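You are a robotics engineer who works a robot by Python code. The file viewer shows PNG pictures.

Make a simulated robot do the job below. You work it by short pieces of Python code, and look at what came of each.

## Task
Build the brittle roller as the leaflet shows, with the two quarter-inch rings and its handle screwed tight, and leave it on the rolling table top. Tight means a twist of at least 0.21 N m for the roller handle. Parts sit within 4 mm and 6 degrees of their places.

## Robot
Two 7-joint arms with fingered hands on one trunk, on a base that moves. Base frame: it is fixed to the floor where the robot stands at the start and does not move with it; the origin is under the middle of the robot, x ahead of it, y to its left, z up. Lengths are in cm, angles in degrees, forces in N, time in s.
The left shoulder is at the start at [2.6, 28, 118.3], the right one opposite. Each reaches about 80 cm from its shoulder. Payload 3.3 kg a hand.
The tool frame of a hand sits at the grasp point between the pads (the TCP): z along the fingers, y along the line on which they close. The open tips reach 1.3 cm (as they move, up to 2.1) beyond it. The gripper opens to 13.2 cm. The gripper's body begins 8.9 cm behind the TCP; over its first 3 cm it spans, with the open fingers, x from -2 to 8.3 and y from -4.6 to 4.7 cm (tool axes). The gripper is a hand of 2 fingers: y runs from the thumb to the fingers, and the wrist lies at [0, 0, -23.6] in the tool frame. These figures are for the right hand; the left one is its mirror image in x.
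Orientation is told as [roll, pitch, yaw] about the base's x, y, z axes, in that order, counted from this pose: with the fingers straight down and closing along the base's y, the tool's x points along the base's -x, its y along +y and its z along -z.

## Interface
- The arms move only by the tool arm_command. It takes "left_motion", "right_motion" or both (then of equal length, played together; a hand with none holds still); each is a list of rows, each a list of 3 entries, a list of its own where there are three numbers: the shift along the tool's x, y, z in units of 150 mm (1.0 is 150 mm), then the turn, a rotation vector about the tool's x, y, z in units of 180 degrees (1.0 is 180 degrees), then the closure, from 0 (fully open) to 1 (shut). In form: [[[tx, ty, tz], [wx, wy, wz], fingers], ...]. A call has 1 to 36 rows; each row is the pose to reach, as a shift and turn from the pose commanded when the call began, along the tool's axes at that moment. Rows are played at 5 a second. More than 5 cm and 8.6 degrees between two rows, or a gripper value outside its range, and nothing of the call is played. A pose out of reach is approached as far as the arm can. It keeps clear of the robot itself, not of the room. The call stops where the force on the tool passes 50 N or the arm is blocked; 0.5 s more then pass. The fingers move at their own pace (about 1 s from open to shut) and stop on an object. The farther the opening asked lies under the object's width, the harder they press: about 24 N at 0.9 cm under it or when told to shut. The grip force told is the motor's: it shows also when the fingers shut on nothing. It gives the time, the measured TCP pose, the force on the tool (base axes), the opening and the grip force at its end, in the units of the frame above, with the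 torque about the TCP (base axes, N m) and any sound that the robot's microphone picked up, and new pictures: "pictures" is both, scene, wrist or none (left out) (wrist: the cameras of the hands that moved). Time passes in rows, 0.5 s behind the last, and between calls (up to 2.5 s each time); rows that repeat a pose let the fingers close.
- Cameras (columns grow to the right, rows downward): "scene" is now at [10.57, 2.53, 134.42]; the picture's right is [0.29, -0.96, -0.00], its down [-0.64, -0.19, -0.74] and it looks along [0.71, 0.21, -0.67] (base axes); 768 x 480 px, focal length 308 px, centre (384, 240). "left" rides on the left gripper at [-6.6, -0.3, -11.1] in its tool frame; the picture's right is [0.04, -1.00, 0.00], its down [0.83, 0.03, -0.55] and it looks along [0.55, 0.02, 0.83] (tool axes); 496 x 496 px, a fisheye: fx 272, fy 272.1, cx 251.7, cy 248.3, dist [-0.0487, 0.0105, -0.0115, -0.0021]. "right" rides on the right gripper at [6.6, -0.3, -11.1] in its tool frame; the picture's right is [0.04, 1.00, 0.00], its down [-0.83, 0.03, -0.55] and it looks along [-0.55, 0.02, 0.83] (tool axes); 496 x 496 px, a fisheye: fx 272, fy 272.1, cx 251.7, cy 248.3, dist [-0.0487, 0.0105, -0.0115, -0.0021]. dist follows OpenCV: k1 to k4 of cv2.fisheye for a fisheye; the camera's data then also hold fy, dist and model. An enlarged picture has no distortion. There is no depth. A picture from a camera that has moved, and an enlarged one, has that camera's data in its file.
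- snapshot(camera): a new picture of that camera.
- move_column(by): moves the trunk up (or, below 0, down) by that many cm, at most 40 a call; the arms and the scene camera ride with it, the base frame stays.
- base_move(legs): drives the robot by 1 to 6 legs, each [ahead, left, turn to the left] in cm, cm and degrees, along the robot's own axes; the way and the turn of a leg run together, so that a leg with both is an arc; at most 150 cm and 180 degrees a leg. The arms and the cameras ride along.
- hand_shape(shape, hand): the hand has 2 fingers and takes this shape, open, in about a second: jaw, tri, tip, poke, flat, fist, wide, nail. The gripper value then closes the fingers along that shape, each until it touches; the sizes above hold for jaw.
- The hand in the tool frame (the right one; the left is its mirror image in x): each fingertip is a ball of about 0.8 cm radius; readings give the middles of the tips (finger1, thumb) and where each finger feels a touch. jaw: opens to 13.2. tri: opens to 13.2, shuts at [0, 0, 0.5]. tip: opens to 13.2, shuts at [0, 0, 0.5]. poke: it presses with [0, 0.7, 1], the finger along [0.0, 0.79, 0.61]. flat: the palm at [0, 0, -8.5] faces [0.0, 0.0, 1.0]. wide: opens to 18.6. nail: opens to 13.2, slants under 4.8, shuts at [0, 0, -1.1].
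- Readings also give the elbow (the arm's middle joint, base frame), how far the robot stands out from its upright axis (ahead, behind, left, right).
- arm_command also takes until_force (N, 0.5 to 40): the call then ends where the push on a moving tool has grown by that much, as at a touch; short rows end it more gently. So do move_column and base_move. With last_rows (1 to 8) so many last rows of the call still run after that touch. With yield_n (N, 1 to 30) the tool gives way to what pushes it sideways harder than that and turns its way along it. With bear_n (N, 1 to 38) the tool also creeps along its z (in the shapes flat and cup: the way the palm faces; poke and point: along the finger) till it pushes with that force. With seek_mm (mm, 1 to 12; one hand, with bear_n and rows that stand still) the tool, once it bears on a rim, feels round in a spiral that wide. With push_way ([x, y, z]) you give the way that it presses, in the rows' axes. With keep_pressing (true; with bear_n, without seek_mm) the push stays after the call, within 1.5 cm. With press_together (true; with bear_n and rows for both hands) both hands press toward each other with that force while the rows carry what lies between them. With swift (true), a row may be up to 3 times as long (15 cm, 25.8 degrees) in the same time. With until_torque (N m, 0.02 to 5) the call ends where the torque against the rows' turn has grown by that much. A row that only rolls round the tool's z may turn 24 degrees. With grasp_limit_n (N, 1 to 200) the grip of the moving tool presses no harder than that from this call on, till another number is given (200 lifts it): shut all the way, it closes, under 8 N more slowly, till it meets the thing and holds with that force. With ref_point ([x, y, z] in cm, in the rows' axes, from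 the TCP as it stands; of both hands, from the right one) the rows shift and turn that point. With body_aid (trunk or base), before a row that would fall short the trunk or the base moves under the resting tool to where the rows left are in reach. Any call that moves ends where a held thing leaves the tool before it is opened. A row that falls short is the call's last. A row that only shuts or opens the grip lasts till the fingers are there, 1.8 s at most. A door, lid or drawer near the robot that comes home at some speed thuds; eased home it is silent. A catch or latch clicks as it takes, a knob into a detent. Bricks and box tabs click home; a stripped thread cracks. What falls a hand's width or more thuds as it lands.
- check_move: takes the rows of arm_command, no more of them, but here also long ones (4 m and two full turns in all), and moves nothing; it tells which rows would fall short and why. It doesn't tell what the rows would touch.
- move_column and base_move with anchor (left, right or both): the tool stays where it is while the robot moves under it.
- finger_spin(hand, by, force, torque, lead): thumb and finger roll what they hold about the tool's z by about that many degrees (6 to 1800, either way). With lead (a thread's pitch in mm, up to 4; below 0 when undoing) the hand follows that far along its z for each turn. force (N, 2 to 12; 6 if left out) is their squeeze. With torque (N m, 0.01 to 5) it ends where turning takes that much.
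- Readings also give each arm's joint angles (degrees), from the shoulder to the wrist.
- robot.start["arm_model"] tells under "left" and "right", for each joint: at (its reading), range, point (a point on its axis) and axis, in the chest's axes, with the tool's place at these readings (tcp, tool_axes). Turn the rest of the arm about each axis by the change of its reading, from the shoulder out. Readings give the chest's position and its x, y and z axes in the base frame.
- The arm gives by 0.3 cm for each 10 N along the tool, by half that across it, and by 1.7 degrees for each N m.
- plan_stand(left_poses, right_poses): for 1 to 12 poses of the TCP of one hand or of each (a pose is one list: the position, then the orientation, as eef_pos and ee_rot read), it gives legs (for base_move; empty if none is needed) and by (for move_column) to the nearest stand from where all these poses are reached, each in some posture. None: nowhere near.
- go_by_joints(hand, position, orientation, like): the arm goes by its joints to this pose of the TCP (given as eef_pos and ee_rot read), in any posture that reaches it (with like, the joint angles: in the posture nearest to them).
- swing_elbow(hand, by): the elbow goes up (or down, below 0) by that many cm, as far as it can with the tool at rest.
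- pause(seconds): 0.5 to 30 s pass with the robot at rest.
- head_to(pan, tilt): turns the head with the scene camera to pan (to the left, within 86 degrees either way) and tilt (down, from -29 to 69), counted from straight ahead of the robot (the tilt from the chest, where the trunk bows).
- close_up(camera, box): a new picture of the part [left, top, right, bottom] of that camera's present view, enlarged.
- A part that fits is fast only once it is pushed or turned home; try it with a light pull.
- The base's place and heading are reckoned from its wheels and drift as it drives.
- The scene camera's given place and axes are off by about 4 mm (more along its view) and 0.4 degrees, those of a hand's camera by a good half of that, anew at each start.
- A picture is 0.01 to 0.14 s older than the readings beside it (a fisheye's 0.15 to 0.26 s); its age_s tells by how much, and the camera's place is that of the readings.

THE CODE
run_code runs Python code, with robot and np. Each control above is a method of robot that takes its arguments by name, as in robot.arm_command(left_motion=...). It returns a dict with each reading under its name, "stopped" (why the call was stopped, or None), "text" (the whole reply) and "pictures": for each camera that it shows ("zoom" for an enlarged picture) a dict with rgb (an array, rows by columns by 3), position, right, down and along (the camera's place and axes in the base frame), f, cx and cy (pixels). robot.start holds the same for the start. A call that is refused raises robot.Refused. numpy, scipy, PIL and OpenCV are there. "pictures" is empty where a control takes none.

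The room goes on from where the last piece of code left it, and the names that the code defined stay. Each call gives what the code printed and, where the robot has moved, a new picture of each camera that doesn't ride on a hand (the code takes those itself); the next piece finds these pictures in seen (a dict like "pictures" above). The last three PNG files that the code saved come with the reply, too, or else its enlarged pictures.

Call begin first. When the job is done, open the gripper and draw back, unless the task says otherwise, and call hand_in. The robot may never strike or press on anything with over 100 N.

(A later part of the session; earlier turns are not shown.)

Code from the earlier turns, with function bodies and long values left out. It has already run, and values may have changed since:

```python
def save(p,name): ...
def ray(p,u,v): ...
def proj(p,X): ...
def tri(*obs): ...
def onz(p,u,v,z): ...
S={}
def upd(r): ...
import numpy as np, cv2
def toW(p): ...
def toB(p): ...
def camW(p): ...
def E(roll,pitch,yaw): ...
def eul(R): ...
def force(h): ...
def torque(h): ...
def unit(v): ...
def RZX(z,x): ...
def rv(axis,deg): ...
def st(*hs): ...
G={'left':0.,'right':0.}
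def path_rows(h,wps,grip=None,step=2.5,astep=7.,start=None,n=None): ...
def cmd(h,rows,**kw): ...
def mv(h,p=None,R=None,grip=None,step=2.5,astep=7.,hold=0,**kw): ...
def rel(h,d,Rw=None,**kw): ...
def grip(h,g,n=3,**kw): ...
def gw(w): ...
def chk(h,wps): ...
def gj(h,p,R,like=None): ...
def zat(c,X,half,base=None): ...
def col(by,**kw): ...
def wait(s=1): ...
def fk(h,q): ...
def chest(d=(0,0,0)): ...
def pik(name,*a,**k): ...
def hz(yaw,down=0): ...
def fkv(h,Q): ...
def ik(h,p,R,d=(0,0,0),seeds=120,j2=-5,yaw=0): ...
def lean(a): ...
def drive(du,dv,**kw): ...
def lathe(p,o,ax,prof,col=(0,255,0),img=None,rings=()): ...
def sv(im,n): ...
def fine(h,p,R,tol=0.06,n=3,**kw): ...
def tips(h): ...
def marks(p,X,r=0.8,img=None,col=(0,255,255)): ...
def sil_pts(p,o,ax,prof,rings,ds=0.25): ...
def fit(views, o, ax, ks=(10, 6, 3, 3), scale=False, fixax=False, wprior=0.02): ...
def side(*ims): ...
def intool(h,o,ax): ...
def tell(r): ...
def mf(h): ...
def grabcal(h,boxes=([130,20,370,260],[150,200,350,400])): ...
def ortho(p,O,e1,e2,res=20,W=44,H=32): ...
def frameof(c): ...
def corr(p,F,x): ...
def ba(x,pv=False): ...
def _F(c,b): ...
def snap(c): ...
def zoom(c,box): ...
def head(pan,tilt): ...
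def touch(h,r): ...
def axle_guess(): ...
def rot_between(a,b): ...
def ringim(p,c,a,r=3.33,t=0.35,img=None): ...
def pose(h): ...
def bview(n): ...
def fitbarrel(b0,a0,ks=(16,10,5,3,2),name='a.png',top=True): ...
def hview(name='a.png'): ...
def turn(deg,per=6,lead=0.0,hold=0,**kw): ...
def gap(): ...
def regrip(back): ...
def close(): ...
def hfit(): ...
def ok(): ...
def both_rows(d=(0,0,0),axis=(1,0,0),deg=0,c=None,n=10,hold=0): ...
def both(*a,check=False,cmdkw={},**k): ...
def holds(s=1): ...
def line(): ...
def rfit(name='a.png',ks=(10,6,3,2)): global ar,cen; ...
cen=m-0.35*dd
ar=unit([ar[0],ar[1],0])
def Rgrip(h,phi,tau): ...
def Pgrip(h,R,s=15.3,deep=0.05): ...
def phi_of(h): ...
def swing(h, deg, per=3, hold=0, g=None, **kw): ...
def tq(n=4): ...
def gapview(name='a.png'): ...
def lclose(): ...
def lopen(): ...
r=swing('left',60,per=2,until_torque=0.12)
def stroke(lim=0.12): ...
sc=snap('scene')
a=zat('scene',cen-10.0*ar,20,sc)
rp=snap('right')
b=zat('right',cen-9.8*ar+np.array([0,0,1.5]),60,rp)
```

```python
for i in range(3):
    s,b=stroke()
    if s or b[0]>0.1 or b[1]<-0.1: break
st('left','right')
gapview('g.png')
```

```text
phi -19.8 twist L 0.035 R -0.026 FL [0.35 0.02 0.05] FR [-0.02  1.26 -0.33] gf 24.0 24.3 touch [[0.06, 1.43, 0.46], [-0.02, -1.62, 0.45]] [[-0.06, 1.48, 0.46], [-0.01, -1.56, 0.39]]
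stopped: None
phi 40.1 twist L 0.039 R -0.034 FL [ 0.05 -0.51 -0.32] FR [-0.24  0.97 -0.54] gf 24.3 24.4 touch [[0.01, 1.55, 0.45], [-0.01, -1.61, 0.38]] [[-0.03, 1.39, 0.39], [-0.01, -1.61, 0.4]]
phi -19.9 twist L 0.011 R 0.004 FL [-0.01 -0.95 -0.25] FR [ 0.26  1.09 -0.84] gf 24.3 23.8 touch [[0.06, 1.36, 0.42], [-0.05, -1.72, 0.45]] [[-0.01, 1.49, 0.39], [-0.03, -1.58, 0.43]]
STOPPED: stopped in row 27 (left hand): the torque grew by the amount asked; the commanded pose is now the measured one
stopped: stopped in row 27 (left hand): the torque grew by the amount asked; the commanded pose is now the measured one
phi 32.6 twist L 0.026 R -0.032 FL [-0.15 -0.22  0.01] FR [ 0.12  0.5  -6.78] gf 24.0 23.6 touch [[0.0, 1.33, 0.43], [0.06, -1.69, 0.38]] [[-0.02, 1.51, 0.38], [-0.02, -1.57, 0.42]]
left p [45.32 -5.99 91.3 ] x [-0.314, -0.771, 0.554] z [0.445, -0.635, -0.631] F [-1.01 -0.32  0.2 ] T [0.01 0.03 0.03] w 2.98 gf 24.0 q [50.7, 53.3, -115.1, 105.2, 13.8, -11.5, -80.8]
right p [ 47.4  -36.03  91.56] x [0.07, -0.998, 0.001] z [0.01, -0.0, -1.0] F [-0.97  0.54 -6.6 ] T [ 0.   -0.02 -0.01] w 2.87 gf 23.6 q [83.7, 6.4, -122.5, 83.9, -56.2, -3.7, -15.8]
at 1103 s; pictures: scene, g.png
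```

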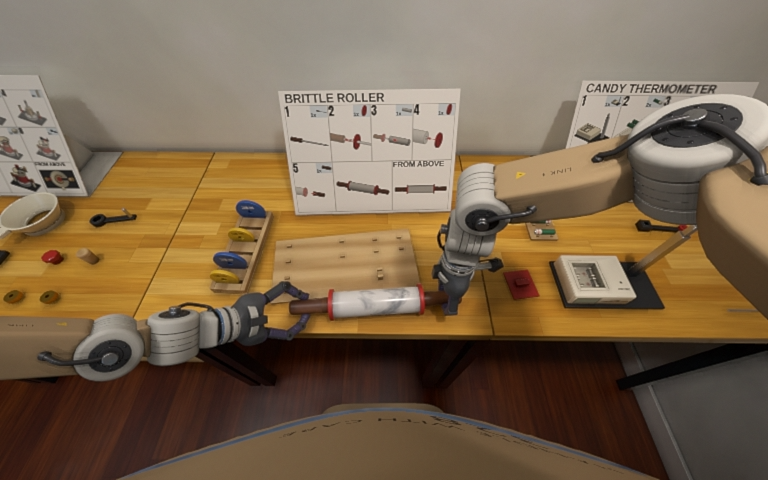

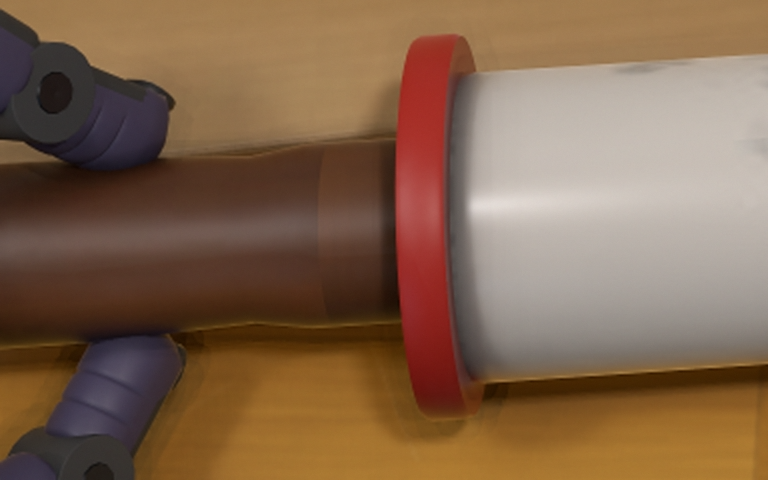

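```python
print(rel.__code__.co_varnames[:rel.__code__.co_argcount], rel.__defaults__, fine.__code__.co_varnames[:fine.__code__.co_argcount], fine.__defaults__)
p,R=pose('right')
d=R.T@np.array([0,0,-0.15])
cmd('right',[[list(d/15),[0,0,0],G['right']]]*2); ok()
tq(4)
for i in range(4):
    swing('left',2,per=1); ok()
    b=tq(4)
    if b[0]>0.15: break
```

```text
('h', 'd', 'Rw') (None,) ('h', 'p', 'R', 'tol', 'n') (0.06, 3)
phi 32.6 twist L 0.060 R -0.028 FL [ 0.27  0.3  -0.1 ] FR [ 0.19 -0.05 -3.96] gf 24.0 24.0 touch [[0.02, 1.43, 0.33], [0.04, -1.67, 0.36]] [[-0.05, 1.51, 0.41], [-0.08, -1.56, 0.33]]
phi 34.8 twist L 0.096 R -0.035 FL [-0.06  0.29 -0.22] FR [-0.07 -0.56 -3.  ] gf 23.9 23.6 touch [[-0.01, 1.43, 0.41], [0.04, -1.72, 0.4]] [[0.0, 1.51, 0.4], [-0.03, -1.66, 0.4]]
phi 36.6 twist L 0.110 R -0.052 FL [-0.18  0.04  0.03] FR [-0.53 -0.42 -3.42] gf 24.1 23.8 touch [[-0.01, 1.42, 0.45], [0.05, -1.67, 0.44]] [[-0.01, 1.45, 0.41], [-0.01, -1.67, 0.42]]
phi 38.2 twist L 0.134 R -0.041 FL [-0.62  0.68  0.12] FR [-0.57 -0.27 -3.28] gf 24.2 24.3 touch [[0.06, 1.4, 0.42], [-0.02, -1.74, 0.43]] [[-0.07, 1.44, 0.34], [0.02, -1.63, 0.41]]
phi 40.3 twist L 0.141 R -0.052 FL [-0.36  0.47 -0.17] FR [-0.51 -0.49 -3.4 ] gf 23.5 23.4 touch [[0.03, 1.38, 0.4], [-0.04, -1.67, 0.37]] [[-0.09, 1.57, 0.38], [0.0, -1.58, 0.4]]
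at 1116 s; pictures: scene
```

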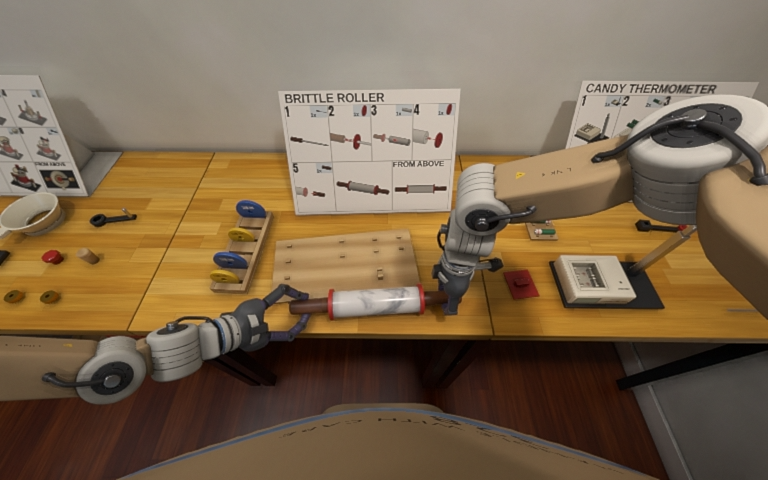

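```python
lopen()
print('open zero'); tq(4)
ph=phi_of('left')
swing('left',-10-ph); ok()
R=Rgrip('left',-10,41)
mv('left',Pgrip('left',R),R); ok()
print('open zero'); tq(6)
lclose()
tq(4)
assert S['left_grasp_force']>20 and S['right_grasp_force']>20
log=[]
for i in range(8):
    swing('left',2,per=1); ok()
    b=tq(4); log.append((phi_of('left'),b[0],b[1]))
    if b[0]>0.19: break
```

```text
open zero
phi 40.4 twist L -0.020 R 0.013 FL [0.48 0.14 0.36] FR [-0.26 -0.3  -3.26] gf 0.0 23.4 touch None [[0.02, 1.45, 0.36], [-0.02, -1.57, 0.4]]
open zero
phi -9.7 twist L 0.003 R -0.002 FL [-0.1  -0.07 -0.24] FR [-0.07  0.05 -2.87] gf 0.1 24.0 touch None [[-0.14, 1.44, 0.42], [0.13, -1.63, 0.41]]
phi -9.7 twist L 0.010 R 0.005 FL [-0.44 -0.53  0.01] FR [-0.22 -0.02 -2.71] gf 23.9 24.2 touch [[-0.02, 1.42, 0.4], [0.03, -1.6, 0.28]] [[-0.06, 1.55, 0.39], [-0.02, -1.65, 0.39]]
phi -8.0 twist L 0.034 R -0.034 FL [ 0.84 -2.47 -0.22] FR [-0.65  0.86 -3.21] gf 24.2 23.3 touch [[0.09, 1.45, 0.22], [-0.02, -1.61, 0.25]] [[0.04, 1.44, 0.39], [-0.03, -1.66, 0.41]]
phi -5.9 twist L 0.117 R -0.041 FL [ 0.62 -0.04  0.28] FR [-0.4  -0.21 -3.62] gf 24.0 23.5 touch [[0.17, 1.49, 0.29], [0.08, -1.62, 0.27]] [[-0.04, 1.51, 0.39], [0.03, -1.58, 0.37]]
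phi -4.1 twist L 0.134 R -0.051 FL [-0.73  0.53 -0.22] FR [-0.41 -0.21 -3.44] gf 23.6 23.8 touch [[0.06, 1.5, 0.38], [0.0, -1.56, 0.3]] [[0.02, 1.47, 0.42], [0.01, -1.58, 0.47]]
phi -2.2 twist L 0.134 R -0.054 FL [-0.96  0.79  0.19] FR [-0.71 -0.24 -3.16] gf 23.7 24.0 touch [[0.12, 1.51, 0.27], [0.02, -1.55, 0.33]] [[-0.01, 1.51, 0.38], [0.02, -1.64, 0.43]]
phi -0.0 twist L 0.122 R -0.058 FL [-1.14  0.7  -0.28] FR [-0.64 -0.46 -2.83] gf 24.4 24.3 touch [[0.08, 1.47, 0.25], [-0.03, -1.63, 0.33]] [[0.02, 1.47, 0.35], [-0.04, -1.51, 0.35]]
phi 1.9 twist L 0.152 R -0.045 FL [-0.35 -1.02  0.35] FR [-0.56  0.6  -3.26] gf 23.8 23.5 touch [[0.07, 1.55, 0.28], [0.02, -1.59, 0.23]] [[0.01, 1.46, 0.39], [0.0, -1.65, 0.32]]
phi 4.0 twist L 0.151 R -0.053 FL [-0.14  0.03  1.25] FR [-0.31  0.08 -3.09] gf 23.9 23.8 touch [[0.08, 1.52, 0.34], [0.06, -1.58, 0.36]] [[0.0, 1.56, 0.39], [0.02, -1.61, 0.41]]
phi 5.9 twist L 0.156 R -0.048 FL [-1.1  -3.02  1.06] FR [ 0.07  1.   -3.11] gf 24.0 23.6 touch [[0.12, 1.5, 0.3], [0.1, -1.57, 0.32]] [[0.07, 1.45, 0.29], [0.02, -1.6, 0.38]]
at 1153 s; pictures: scene
```

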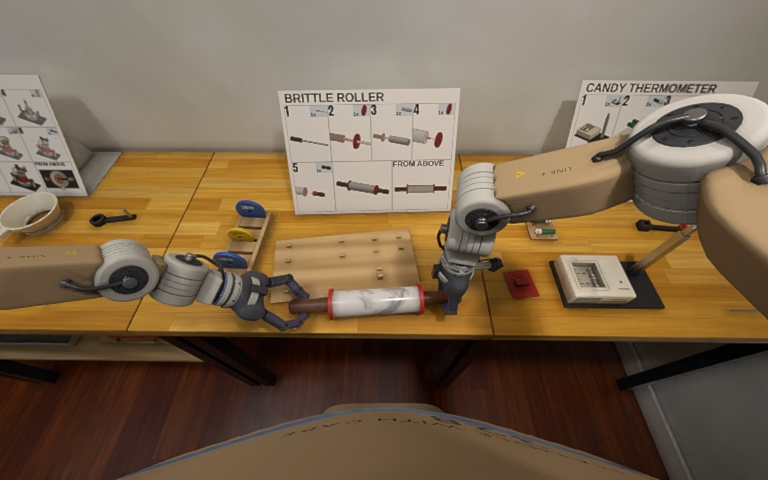

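```python
rp=snap('right')
b1=zat('right',cen-9.8*ar+np.array([0,0,1.5]),60,rp); save(b1,'b.png')
sc=snap('scene'); m1=zat('scene',cen,70,sc); save(m1,'m.png')
lp=snap('left'); save(lp,'l.png')
```

```text
at 1153 s; pictures: b.png, m.png, l.png
```

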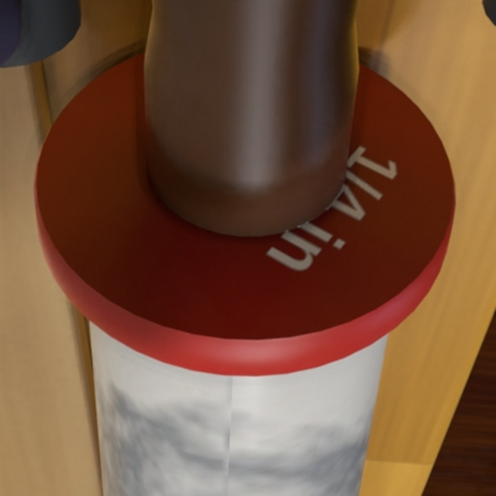

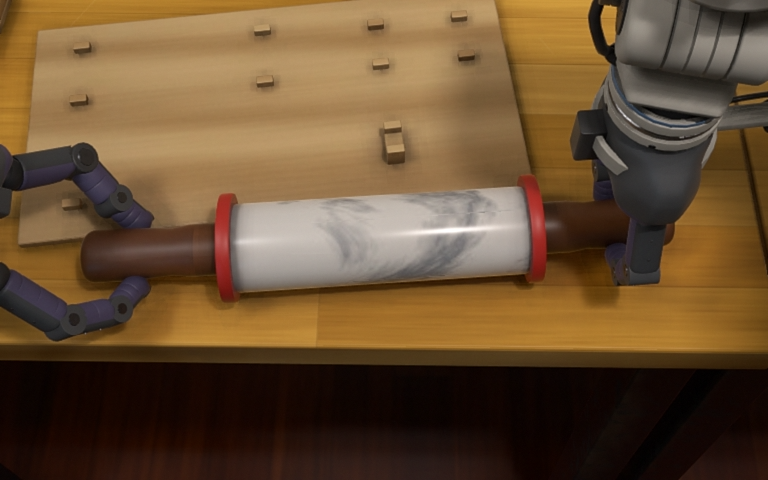

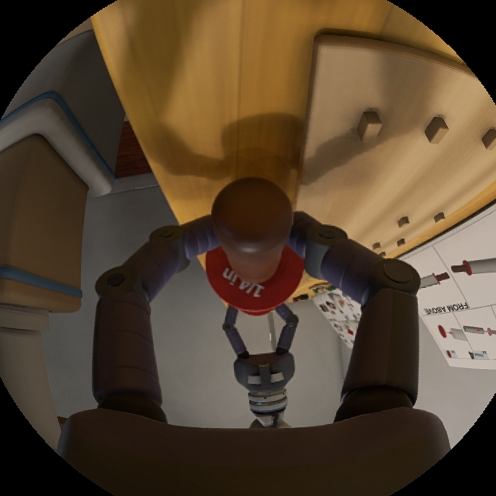

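```python
for i in range(10):
    if phi_of('left')>38: break
    swing('left',3,per=1); ok()
    b=tq(4); log.append((phi_of('left'),b[0],b[1]))
    if b[0]>0.27: break
    assert S['left_grasp_force']>20 and S['right_grasp_force']>20
```

```text
phi 8.6 twist L 0.155 R -0.065 FL [-0.4  -2.28 -0.09] FR [-0.94  1.37 -3.22] gf 24.0 23.5 touch [[0.14, 1.54, 0.29], [0.06, -1.56, 0.33]] [[0.06, 1.5, 0.37], [0.04, -1.62, 0.34]]
phi 11.9 twist L 0.056 R -0.042 FL [ 0.02 -0.15 -0.21] FR [ 0.58 -0.16 -2.12] gf 24.4 24.3 touch None [[0.05, 1.49, 0.42], [-0.03, -1.61, 0.44]]
phi 15.0 twist L -0.001 R -0.012 FL [ 0.4   0.06 -0.05] FR [ 0.44 -0.65 -4.09] gf 23.3 23.7 touch None [[0.04, 1.56, 0.39], [0.04, -1.68, 0.42]]
phi 17.9 twist L -0.019 R 0.002 FL [0.2  1.12 0.1 ] FR [-0.14 -0.91 -7.29] gf 7.1 24.5 touch None [[0.01, 1.42, 0.4], [-0.03, -1.68, 0.42]]
Traceback (most recent call last):
  File "code146", line 6, in <module>
    assert S['left_grasp_force']>20 and S['right_grasp_force']>20
           ^^^^^^^^^^^^^^^^^^^^^^^^^^^^^^^^^^^^^^^^^^^^^^^^^^^^^^
AssertionError
at 1166 s; pictures: scene
```

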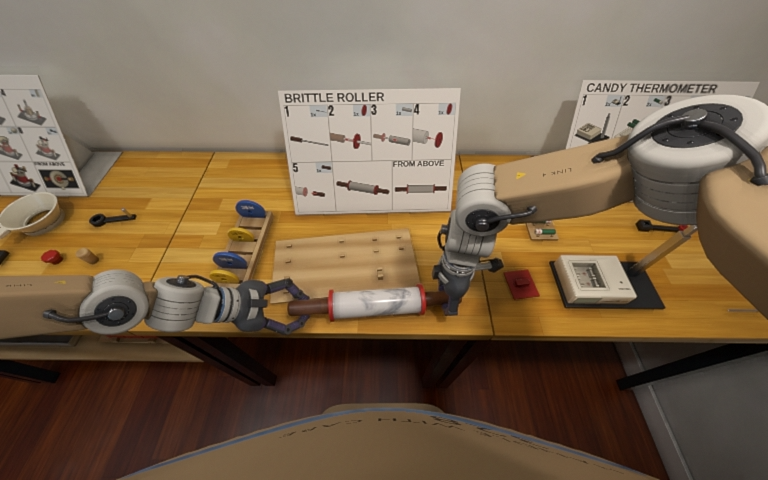

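```python
st('left','right')
print(r['text'][-600:] if 'text' in r else '')
lp=snap('left'); save(lp,'l.png')
sc=snap('scene'); m1=zat('scene',cen+5*ar,70,sc); save(m1,'m.png')
rp=snap('right'); save(rp,'r.png')
```

```text
left p [45.58 -5.9  91.35] x [-0.158, -0.766, 0.623] z [0.273, -0.641, -0.718] F [0.58 1.06 0.4 ] T [ 0.02 -0.03 -0.01] w 1.8 gf 7.1 q [59.0, 52.2, -112.8, 102.7, -5.5, -5.3, -62.0]
right p [ 47.4  -36.    91.42] x [0.071, -0.997, 0.0] z [0.009, 0.0, -1.0] F [ 0.67 -0.95 -6.9 ] T [ 0.01 -0.    0.09] w 2.85 gf 24.5 q [83.7, 6.4, -122.6, 83.9, -56.1, -3.7, -16.0]
t_grasp_force: 24.0
right_shape: jaw
right_fingertips: [[-0.04, 1.91, 0.36], [0.06, -2.18, 0.34]]
right_touch: [[0.01, 1.34, 0.39], [-0.05, -1.74, 0.47]]
right_joint angles: [83.9, 6.5, -122.5, 84.1, -56.2, -3.6, -15.7]
right_elbow: [68.56, -40.0, 133.35]
left joints allow a turn about the tool's z of: [90.0, -270.0]
trunk travel left (down, up): [-66.3, 9.8]
robot x, y, heading: [28.67, -25.78, 23.5]
stands out: [43.1, 29.3, 57.0, 35.7]
chest position: [29.26, -25.19, 138.09]
chest axes: [[0.9173, 0.3981, -0.005], [-0.3982, 0.9173, -0.0012], [0.0041, 0.0031, 1.0]]
head pan, tilt: [-0.1, 55.0]
at 1166 s; pictures: l.png, m.png, r.png
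```

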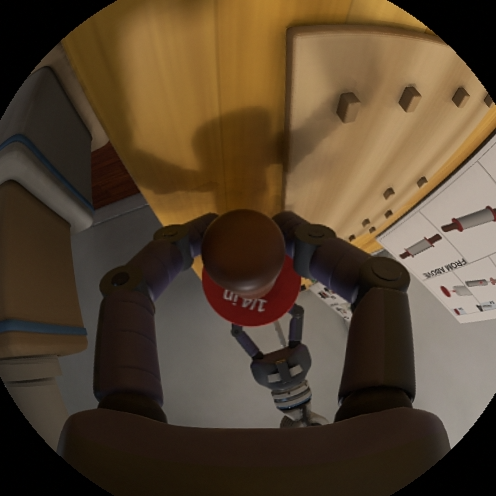

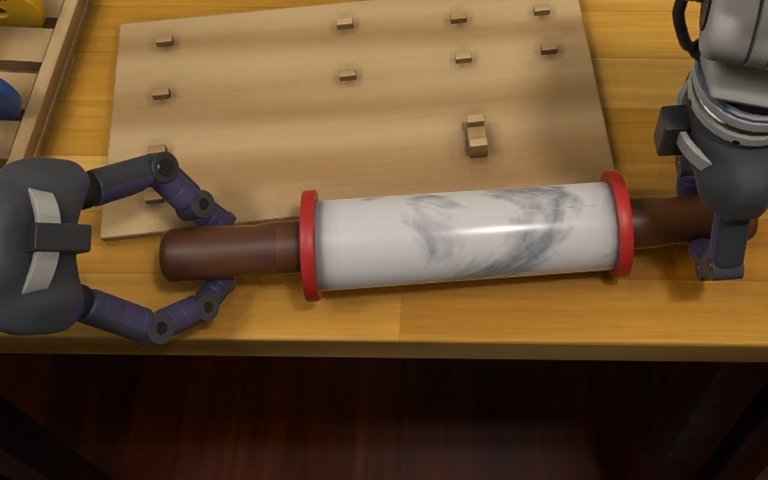

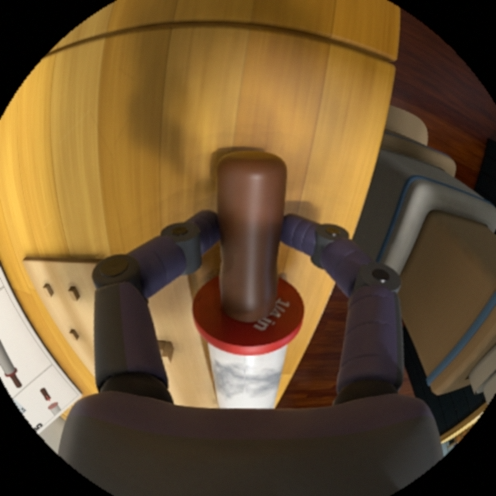

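```python
cen0,ar0=cen.copy(),ar.copy()
print(cen0,ar0)
out=rfit()
print(cen,ar)
cen1,ar1=cen.copy(),ar.copy()
cen,ar=cen0.copy(),ar0.copy()
r=wait(2.0)
print(mf('left'),mf('right'), tips('left'))
print(S['left_fingertips'],S.get('left_touch'))
lp=snap('left'); z=zoom('left',[150,170,350,370]); save(z,'l.png')
```

```text
[ 46.54 -21.42  91.22] [-0.06  1.    0.  ]
fit o [ 46.24 -21.38  91.77] ax [-0.0871, 0.9952, 0.0443] scale 1.000 med res 0.24
left s 15.07 tips from axis [ 0.6   0.12 -1.53] in tool [-1.14 -0.1   1.18]
right s -14.71 tips from axis [ 0.03  0.01 -0.12] in tool [-0.01 -0.03  0.12]
[ 46.24 -21.38  91.77] [-0.09  1.    0.04]
[-0.05  0.72 -0.1 ] [-0.28 -0.87 -6.84] [[43.89 -6.46 90.28]
 [47.16 -6.08 91.51]]
[[0.03, 1.96, 0.65], [-0.01, -1.55, 0.42]] [[0.14, 1.54, 0.29], [0.06, -1.56, 0.33]]
at 1168 s; pictures: scene, a.png, l.png
```

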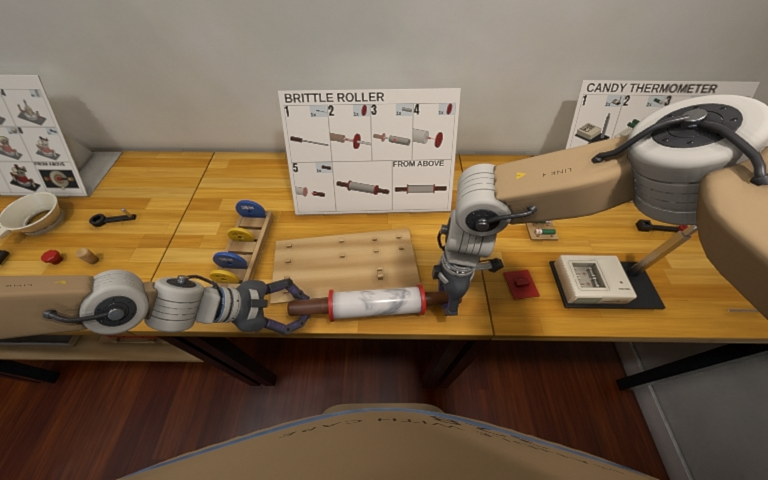

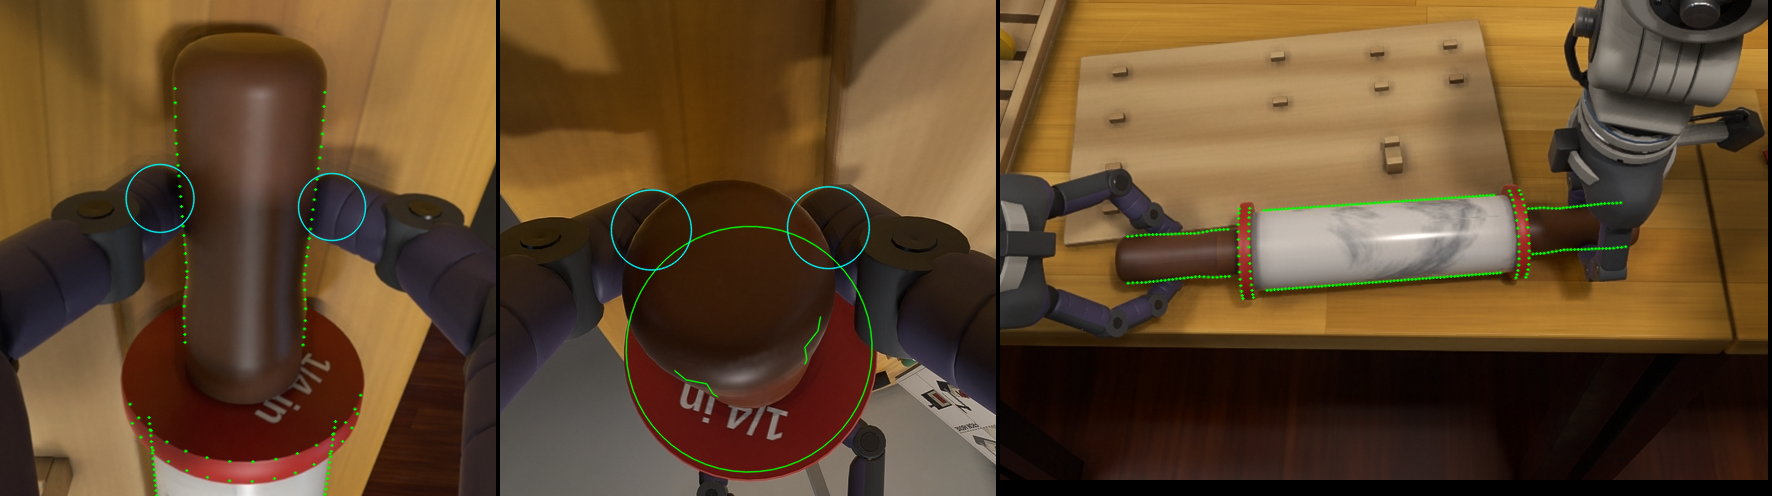

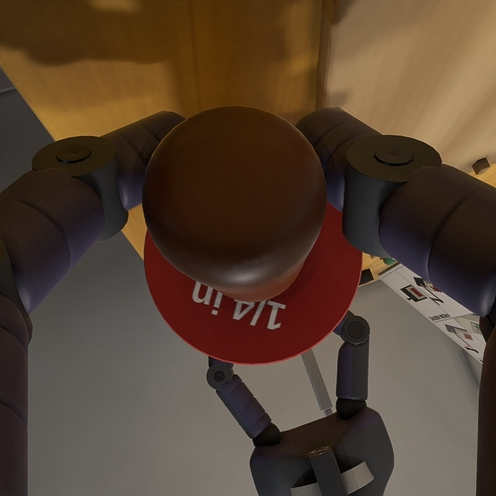

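```python
def shift(h,dW,n=2,g=None,**kw):
    p,R=pose(h); d=R.T@np.array(dW,float)/15
    g=G[h] if g is None else g
    return cmd(h,[[list(d*(i+1)/n),[0,0,0],g] for i in range(n)],**kw)
for i in range(3):
    shift('left',[0.1,0,-0.25],n=3); ok()
    r=wait(0.8)
    print(mf('left'),mf('right'),S['left_grip_width'],S['left_grasp_force'], tips('left')[:,2])
print(r['text'])
out=rfit(); cen1,ar1=cen.copy(),ar.copy(); cen,ar=cen0.copy(),ar0.copy()
```

```text
[ 0.29  0.42 -0.27] [-0.22 -0.66 -6.57] 1.71 3.2 [90.05 91.28]
[0.24 0.69 0.32] [-0.66 -0.48 -5.29] 1.71 2.7 [89.68 90.92]
[ 0.06 -0.76  0.07] [-0.64  1.15 -3.53] 1.71 2.4 [89.56 90.76]
time_s: 1173.3
left_eef_pos: [54.24, 3.94, 90.61]
left_ee_rot: [-23.4, 38.6, 102.2]
left_contact_force: [1.0, -1.1, -0.2]
left_mean force: [0.36, -0.67, 0.07]
left_ft_torque: [0.07, -0.02, -0.01]
left_grip_width: 1.71
left_grasp_force: 2.4
left_shape: jaw
left_fingertips: [[0.01, 2.0, 0.56], [-0.02, -1.61, 0.43]]
left_joint angles: [58.3, 51.1, -112.7, 100.5, -5.0, -4.2, -62.2]
left_elbow: [26.35, 26.77, 126.55]
right_eef_pos: [67.76, -22.93, 91.43]
right_ee_rot: [-0.5, 0.1, 117.8]
right_contact_force: [-0.2, 0.8, -3.4]
right_mean force: [-1.05, 0.79, -3.53]
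right_ft_torque: [-0.01, 0.0, 0.04]
right_grip_width: 2.85
right_grasp_force: 23.5
right_shape: jaw
right_fingertips: [[-0.03, 1.89, 0.43], [0.06, -2.19, 0.41]]
right_touch: [[-0.09, 1.52, 0.36], [0.04, -1.59, 0.43]]
right_joint angles: [83.8, 6.4, -122.5, 83.9, -56.2, -3.7, -15.8]
right_elbow: [68.67, -39.99, 133.31]
trunk travel left (down, up): [-66.3, 9.7]
robot x, y, heading: [28.67, -25.78, 23.5]
stands out: [43.1, 29.3, 56.5, 35.6]
chest position: [29.36, -25.44, 138.06]
chest axes: [[0.9173, 0.3981, -0.0056], [-0.3982, 0.9173, -0.0012], [0.0046, 0.0034, 1.0]]
head pan, tilt: [-0.1, 55.0]
fit o [ 46.43 -21.33  91.33] ax [-0.0741, 0.9971, 0.0168] scale 1.000 med res 0.23
left s 15.17 tips from axis [ 0.41  0.05 -1.42] in tool [-0.99  0.05  1.1 ]
right s -14.70 tips from axis [ 0.03  0.01 -0.16] in tool [-0.   -0.03  0.16]
at 1173 s; pictures: scene, a.png
```

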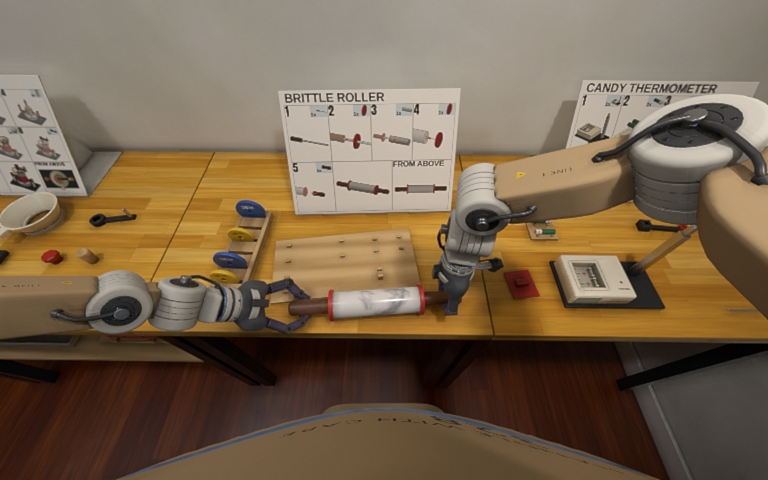

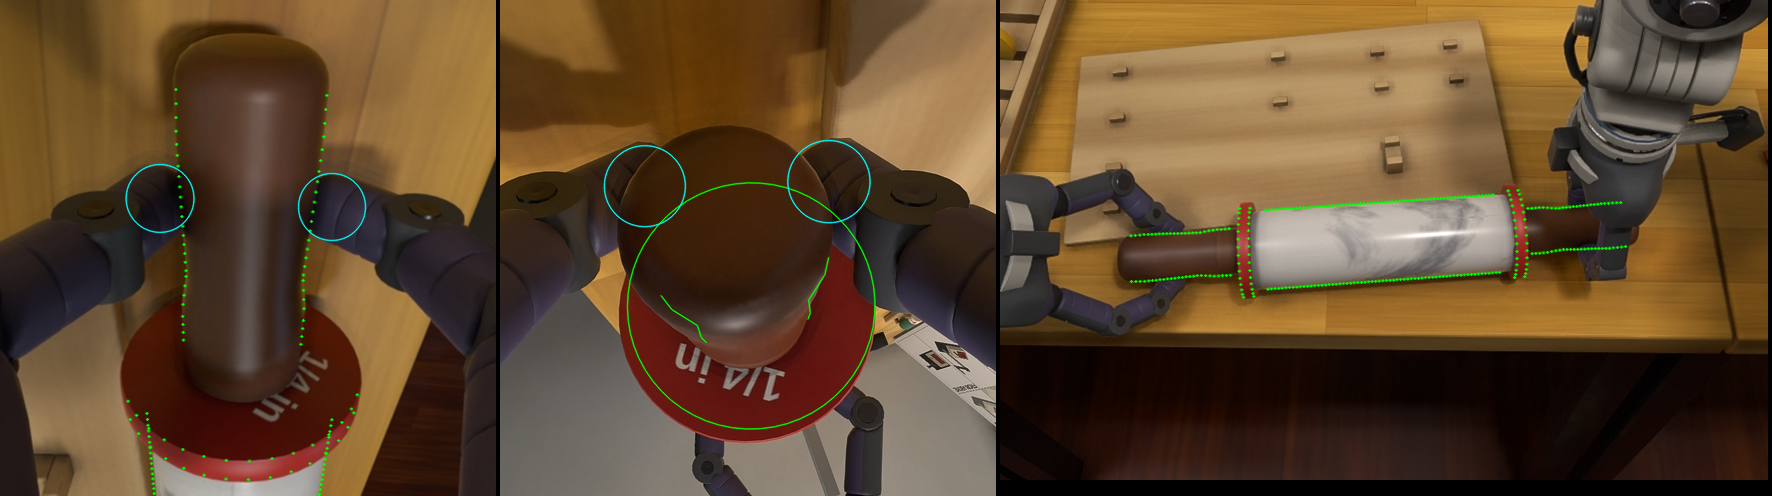

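```python
for i in range(2):
    shift('left',[0.05,0,-0.2],n=3); ok()
    r=wait(0.8)
    print(mf('left'),mf('right'),S['left_grip_width'],S['left_grasp_force'], tips('left')[:,2])
cmd('left',[[[0,0,0],[0,0,0],gw(w)] for w in (2.1,2.1,2.5,2.5,2.9,2.9,3.3,3.3,3.7)]); ok()
r=wait(0.8)
print(mf('left'),mf('right'),S['left_grip_width'],S['left_grasp_force'], tips('left'))
out=rfit(); cen1,ar1=cen.copy(),ar.copy(); cen,ar=cen0.copy(),ar0.copy()
```

```text
[ 0.25  0.45 -0.09] [-0.74  0.87 -3.24] 1.71 3.5 [89.5 90.7]
[-0.   -0.08 -0.16] [-0.65  0.95 -2.16] 1.71 2.4 [89.14 90.37]
[-0.08 -0.01  0.07] [ 0.07  1.15 -1.64] 3.71 0.0 [[43.55 -6.17 88.8 ]
 [48.57 -5.78 90.56]]
fit o [ 46.56 -21.27  91.11] ax [-0.0694, 0.9975, -0.0096] scale 1.000 med res 0.22
left s 15.31 tips from axis [ 0.56  0.03 -1.28] in tool [-0.91 -0.14  1.05]
right s -14.71 tips from axis [ 0.02 -0.   -0.2 ] in tool [ 0.   -0.02  0.2 ]
at 1180 s; pictures: scene, a.png
```

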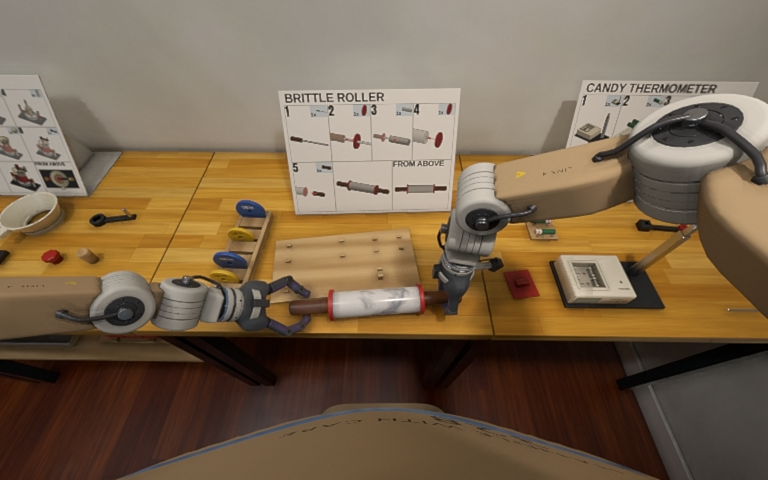

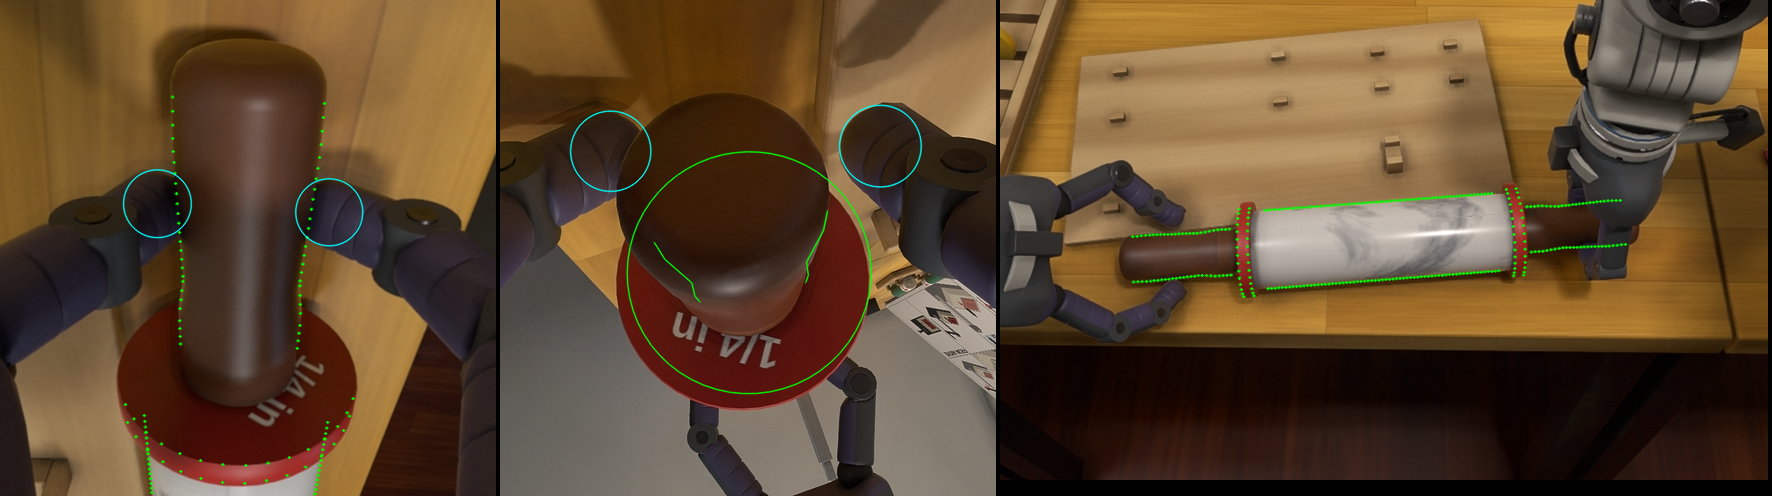

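```python
shift('left',[-0.45,0,1.3],n=4); ok()
st('left')
from PIL import Image
old=np.array(Image.open('g.png').convert('RGB'))
new=gapview('g2.png')['rgb']
def enh(a):
    a=a[100:380,0:420].astype(float)
    import cv2
    g=cv2.GaussianBlur(a,(0,0),1.5)
    ratio=(g[...,0]-g[...,2])
    o=np.clip((ratio-15)*255/50,0,255).astype(np.uint8)
    return np.hstack([np.clip(a*2.2,0,255).astype(np.uint8),np.dstack([o]*3)])
Image.fromarray(np.vstack([enh(old),enh(new)])).save('cmp.png')
```

```text
left p [45.59 -5.84 91.42] x [-0.158, -0.766, 0.623] z [0.275, -0.64, -0.717] F [-0.45 -0.78 -0.2 ] T [-0.01  0.   -0.04] w 3.71 gf 0.0 q [58.9, 52.3, -112.3, 102.9, -5.9, -5.3, -61.9]
at 1181 s; pictures: scene, g2.png, cmp.png
```

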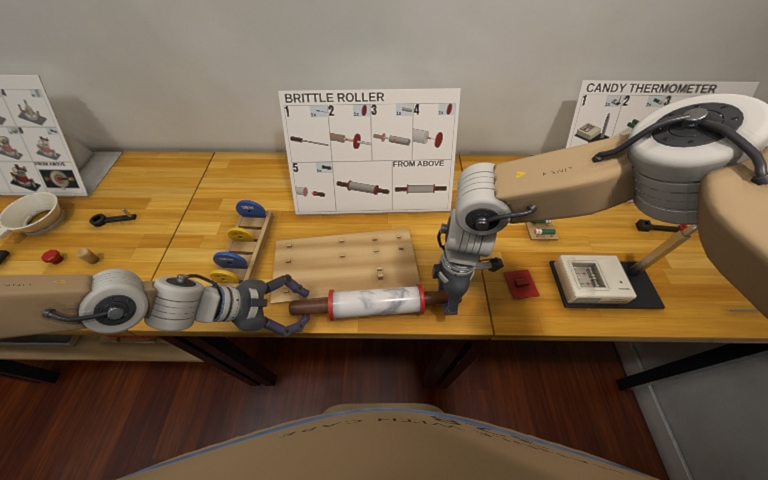

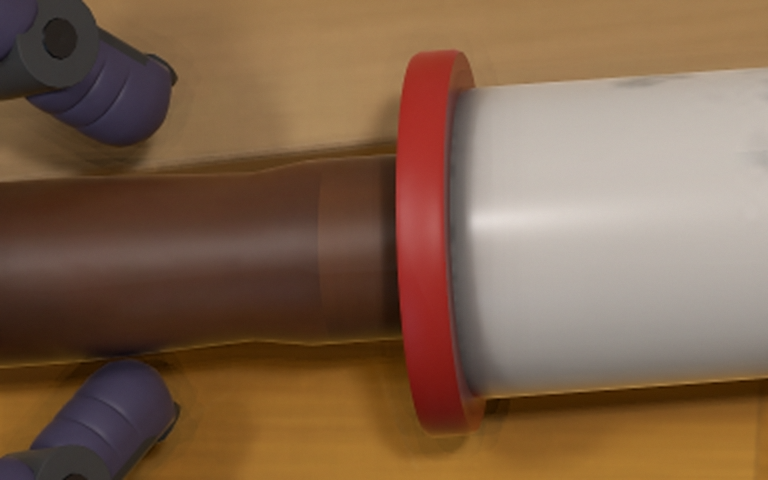

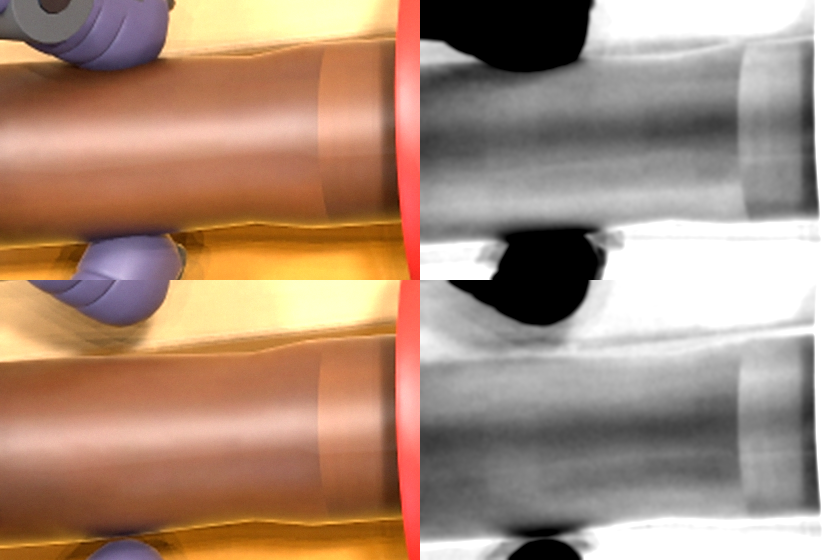

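```python
import os,glob,cv2
fs=sorted(glob.glob('*zoom*.png'),key=os.path.getmtime); print(len(fs),fs[-12:], os.getcwd())
lp=snap('left'); save(lp,'l.png')
z=zoom('left',[195,160,305,300])
a=z['rgb'].astype(float); g=cv2.GaussianBlur(a,(0,0),2.0)
ra=np.log((g[...,0]+2))
hp=ra-cv2.GaussianBlur(ra,(0,0),14)
o=np.clip(128+hp*1500,0,255).astype(np.uint8)
Image.fromarray(np.hstack([np.clip(a*2.5,0,255).astype(np.uint8),np.dstack([o]*3)])).save('cmp.png')
```

```text
0 [] /workdir/runs/start0
at 1181 s; pictures: l.png, cmp.png
```

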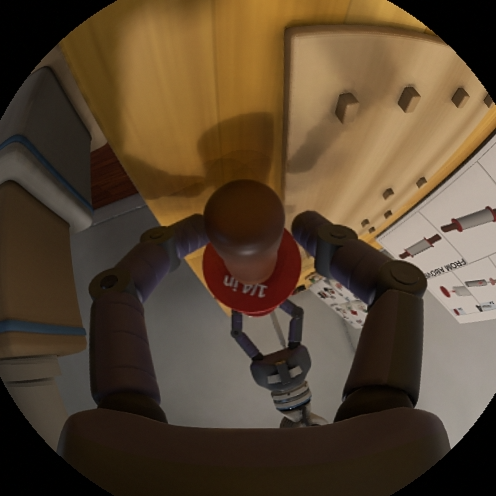

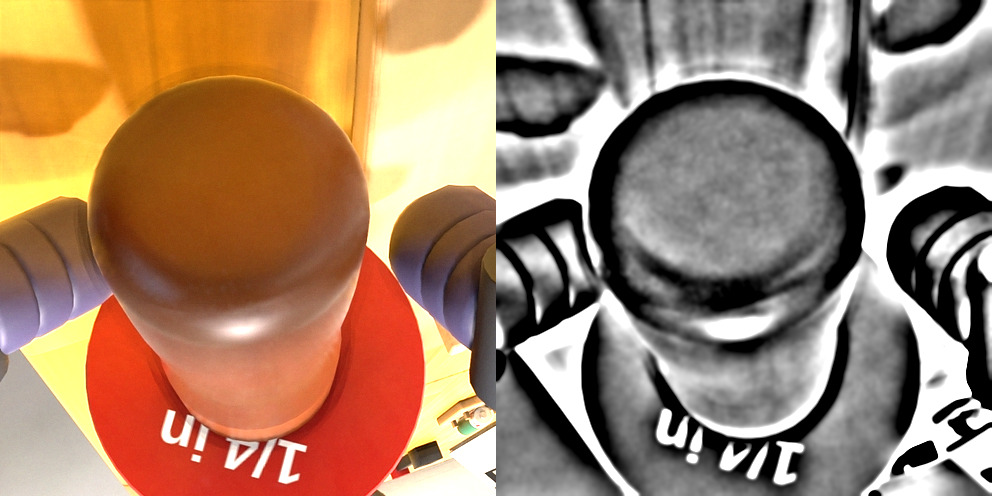

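```python
def unw(a,yc0,yc1,r,x0=0,x1=390):
    # yc linear from x0..x1
    xs=np.arange(x0,x1); th=np.radians(np.arange(-70,71,0.5))
    yc=yc0+(yc1-yc0)*(xs-x0)/(x1-x0)
    Y=yc[None,:]+r*np.sin(th)[:,None]; X=np.broadcast_to(xs[None,:],Y.shape)
    return cv2.remap(a.astype(np.float32),X.astype(np.float32),Y.astype(np.float32),cv2.INTER_LINEAR)
def hpv(u):
    l=np.log(u[...,0]+3)
    l=cv2.GaussianBlur(l,(0,0),sigmaX=4,sigmaY=1.5)
    h=l-cv2.GaussianBlur(l,(0,0),sigmaX=4,sigmaY=10)
    return h
uo=unw(old,254,229,88); un=unw(new,274,246,88)
ims=[np.clip(128+hpv(u)*3500,0,255).astype(np.uint8) for u in (uo,un)]
Image.fromarray(cv2.resize(np.hstack(ims),None,fx=1.6,fy=1.6)).save('cmp.png')
```

```text
at 1181 s; pictures: cmp.png
```

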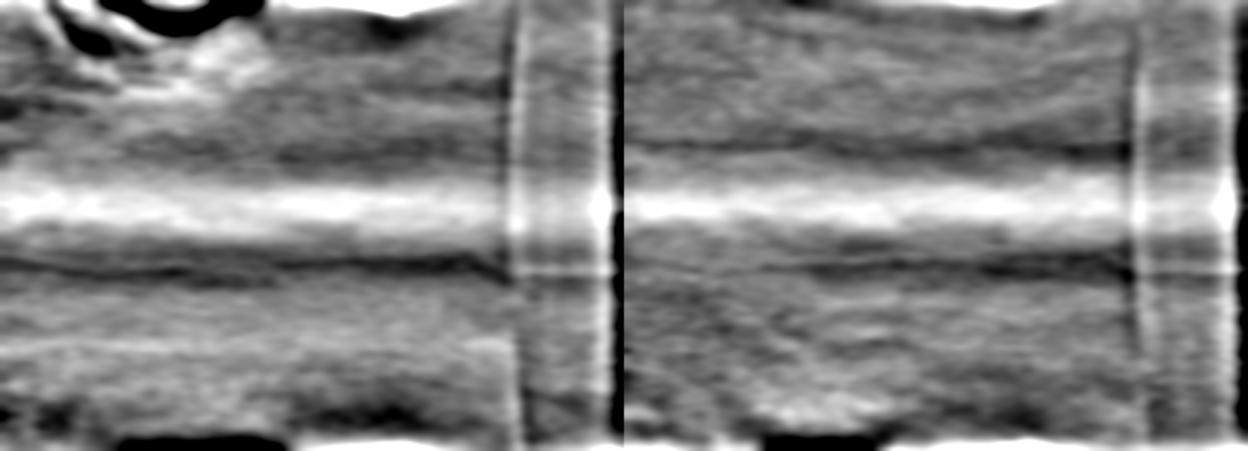

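```python
def feat(u):
    f=np.log((u[...,0]-u[...,2]).clip(3,None))
    f=cv2.GaussianBlur(f,(0,0),sigmaX=5,sigmaY=1.5)
    return f
def corr(uo,un,xs=slice(190,310),fn=hpv,mask=None):
    A=fn(uo)[:,xs]; B=fn(un)[:,xs]
    th=np.arange(-70,71,0.5)
    m=(np.abs(th)<58)&~((th>-20)&(th<10))
    out=[]
    for sft in range(-20,81,2):
        i=np.arange(len(th)); j=i+sft; k=(j>=0)&(j<len(th)); i=i[k]; j=j[k]; k=m[i]&m[j]; i=i[k]; j=j[k]
        a=A[i].ravel(); b=B[j].ravel()
        out.append((sft/2,round(np.corrcoef(a,b)[0,1],2),len(i)))
    return out
print(corr(uo,un))
fo,fn_=feat(uo),feat(un)
ims=[np.clip(128+(f-f[30:-30].mean())*500,0,255).astype(np.uint8) for f in (fo,fn_)]
Image.fromarray(cv2.resize(np.hstack(ims),None,fx=1.6,fy=1.6)).save('cmp.png')
```

```text
[(-10.0, np.float64(0.03), 132), (-9.0, np.float64(0.11), 136), (-8.0, np.float64(0.19), 140), (-7.0, np.float64(0.27), 144), (-6.0, np.float64(0.37), 148), (-5.0, np.float64(0.46), 152), (-4.0, np.float64(0.55), 156), (-3.0, np.float64(0.62), 160), (-2.0, np.float64(0.67), 164), (-1.0, np.float64(0.7), 168), (0.0, np.float64(0.7), 172), (1.0, np.float64(0.69), 168), (2.0, np.float64(0.64), 164), (3.0, np.float64(0.57), 160), (4.0, np.float64(0.47), 156), (5.0, np.float64(0.35), 152), (6.0, np.float64(0.21), 148), (7.0, np.float64(0.06), 144), (8.0, np.float64(-0.08), 140), (9.0, np.float64(-0.2), 136), (10.0, np.float64(-0.28), 132), (11.0, np.float64(-0.32), 128), (12.0, np.float64(-0.33), 124), (13.0, np.float64(-0.3), 120), (14.0, np.float64(-0.25), 116), (15.0, np.float64(-0.19), 112), (16.0, np.float64(-0.15), 108), (17.0, np.float64(-0.13), 104), (18.0, np.float64(-0.14), 100), (19.0, np.float64(-0.17), 96), (20.0, np.float64(-0.22), 92), (21.0, np.float64(-0.3), 88), (22.0, np.float64(-0.4), 84),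 (23.0, np.float64(-0.5), 80), (24.0, np.float64(-0.58), 76), (25.0, np.float64(-0.63), 72), (26.0, np.float64(-0.63), 68), (27.0, np.float64(-0.59), 64), (28.0, np.float64(-0.54), 60), (29.0, np.float64(-0.48), 56), (30.0, np.float64(-0.41), 53), (31.0, np.float64(-0.33), 51), (32.0, np.float64(-0.25), 49), (33.0, np.float64(-0.17), 47), (34.0, np.float64(-0.12), 45), (35.0, np.float64(-0.08), 43), (36.0, np.float64(-0.09), 41), (37.0, np.float64(-0.17), 39), (38.0, np.float64(-0.29), 37), (39.0, np.float64(-0.4), 37), (40.0, np.float64(-0.46), 37)]
at 1181 s; pictures: cmp.png
```

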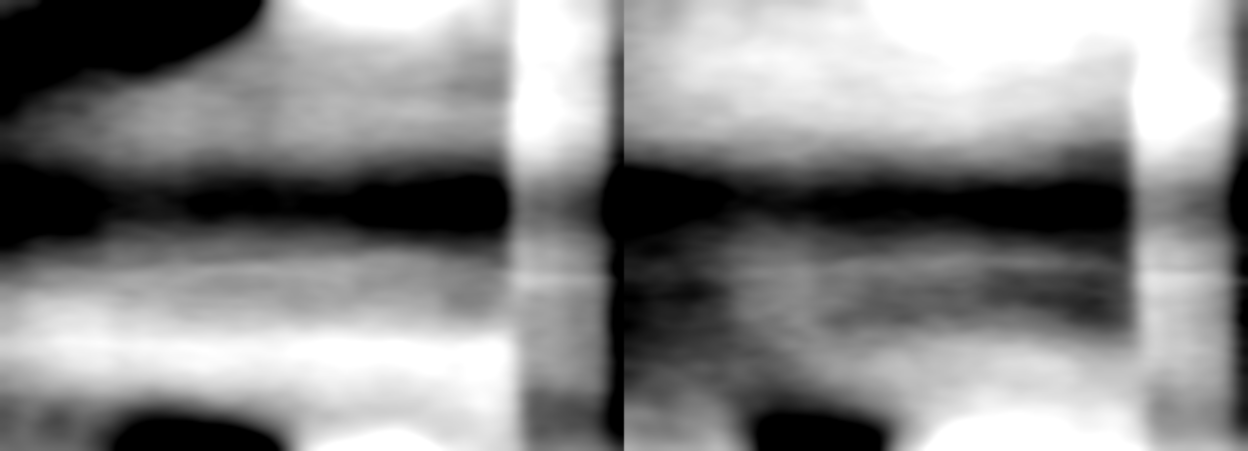

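```python
cmd('left',[[[0,0,0],[0,0,0],gw(4.4)]]*2); ok()
shift('right',[0,0,-0.06],n=2); ok()
out=rfit(); print(cen,ar)
ar=np.array([ar[0],ar[1],0.0]); ar/=np.linalg.norm(ar); cen[2]=91.2
print(cen,ar)
swing('left',-10-phi_of('left')); ok()
R=Rgrip('left',-10,41)
P=Pgrip('left',R,15.3,-0.15)
mv('left',P,R); ok()
st('left','right')
cen0,ar0=cen.copy(),ar.copy()
out=rfit(); cen,ar=cen0.copy(),ar0.copy()
```

```text
Traceback (most recent call last):
  File "code123", line 5, in rfit
    w=snap('right'); wl=snap('left'); sc=snap('scene')
  File "code35", line 5, in snap
    b=camW(robot.snapshot(camera=c)['pictures'][c]); return corr(b,_F(c,b),CX[c])
                                                            ~~~~^^^^^^^^^^^^^^^^^
  File "code154", line 6, in corr
    A=fn(uo)[:,xs]; B=fn(un)[:,xs]
      ~~^^^^
  File "code153", line 8, in hpv
    l=np.log(u[...,0]+3)
             ~^^^^^^^
KeyError: (Ellipsis, 0)
at 1183 s; pictures: scene
```

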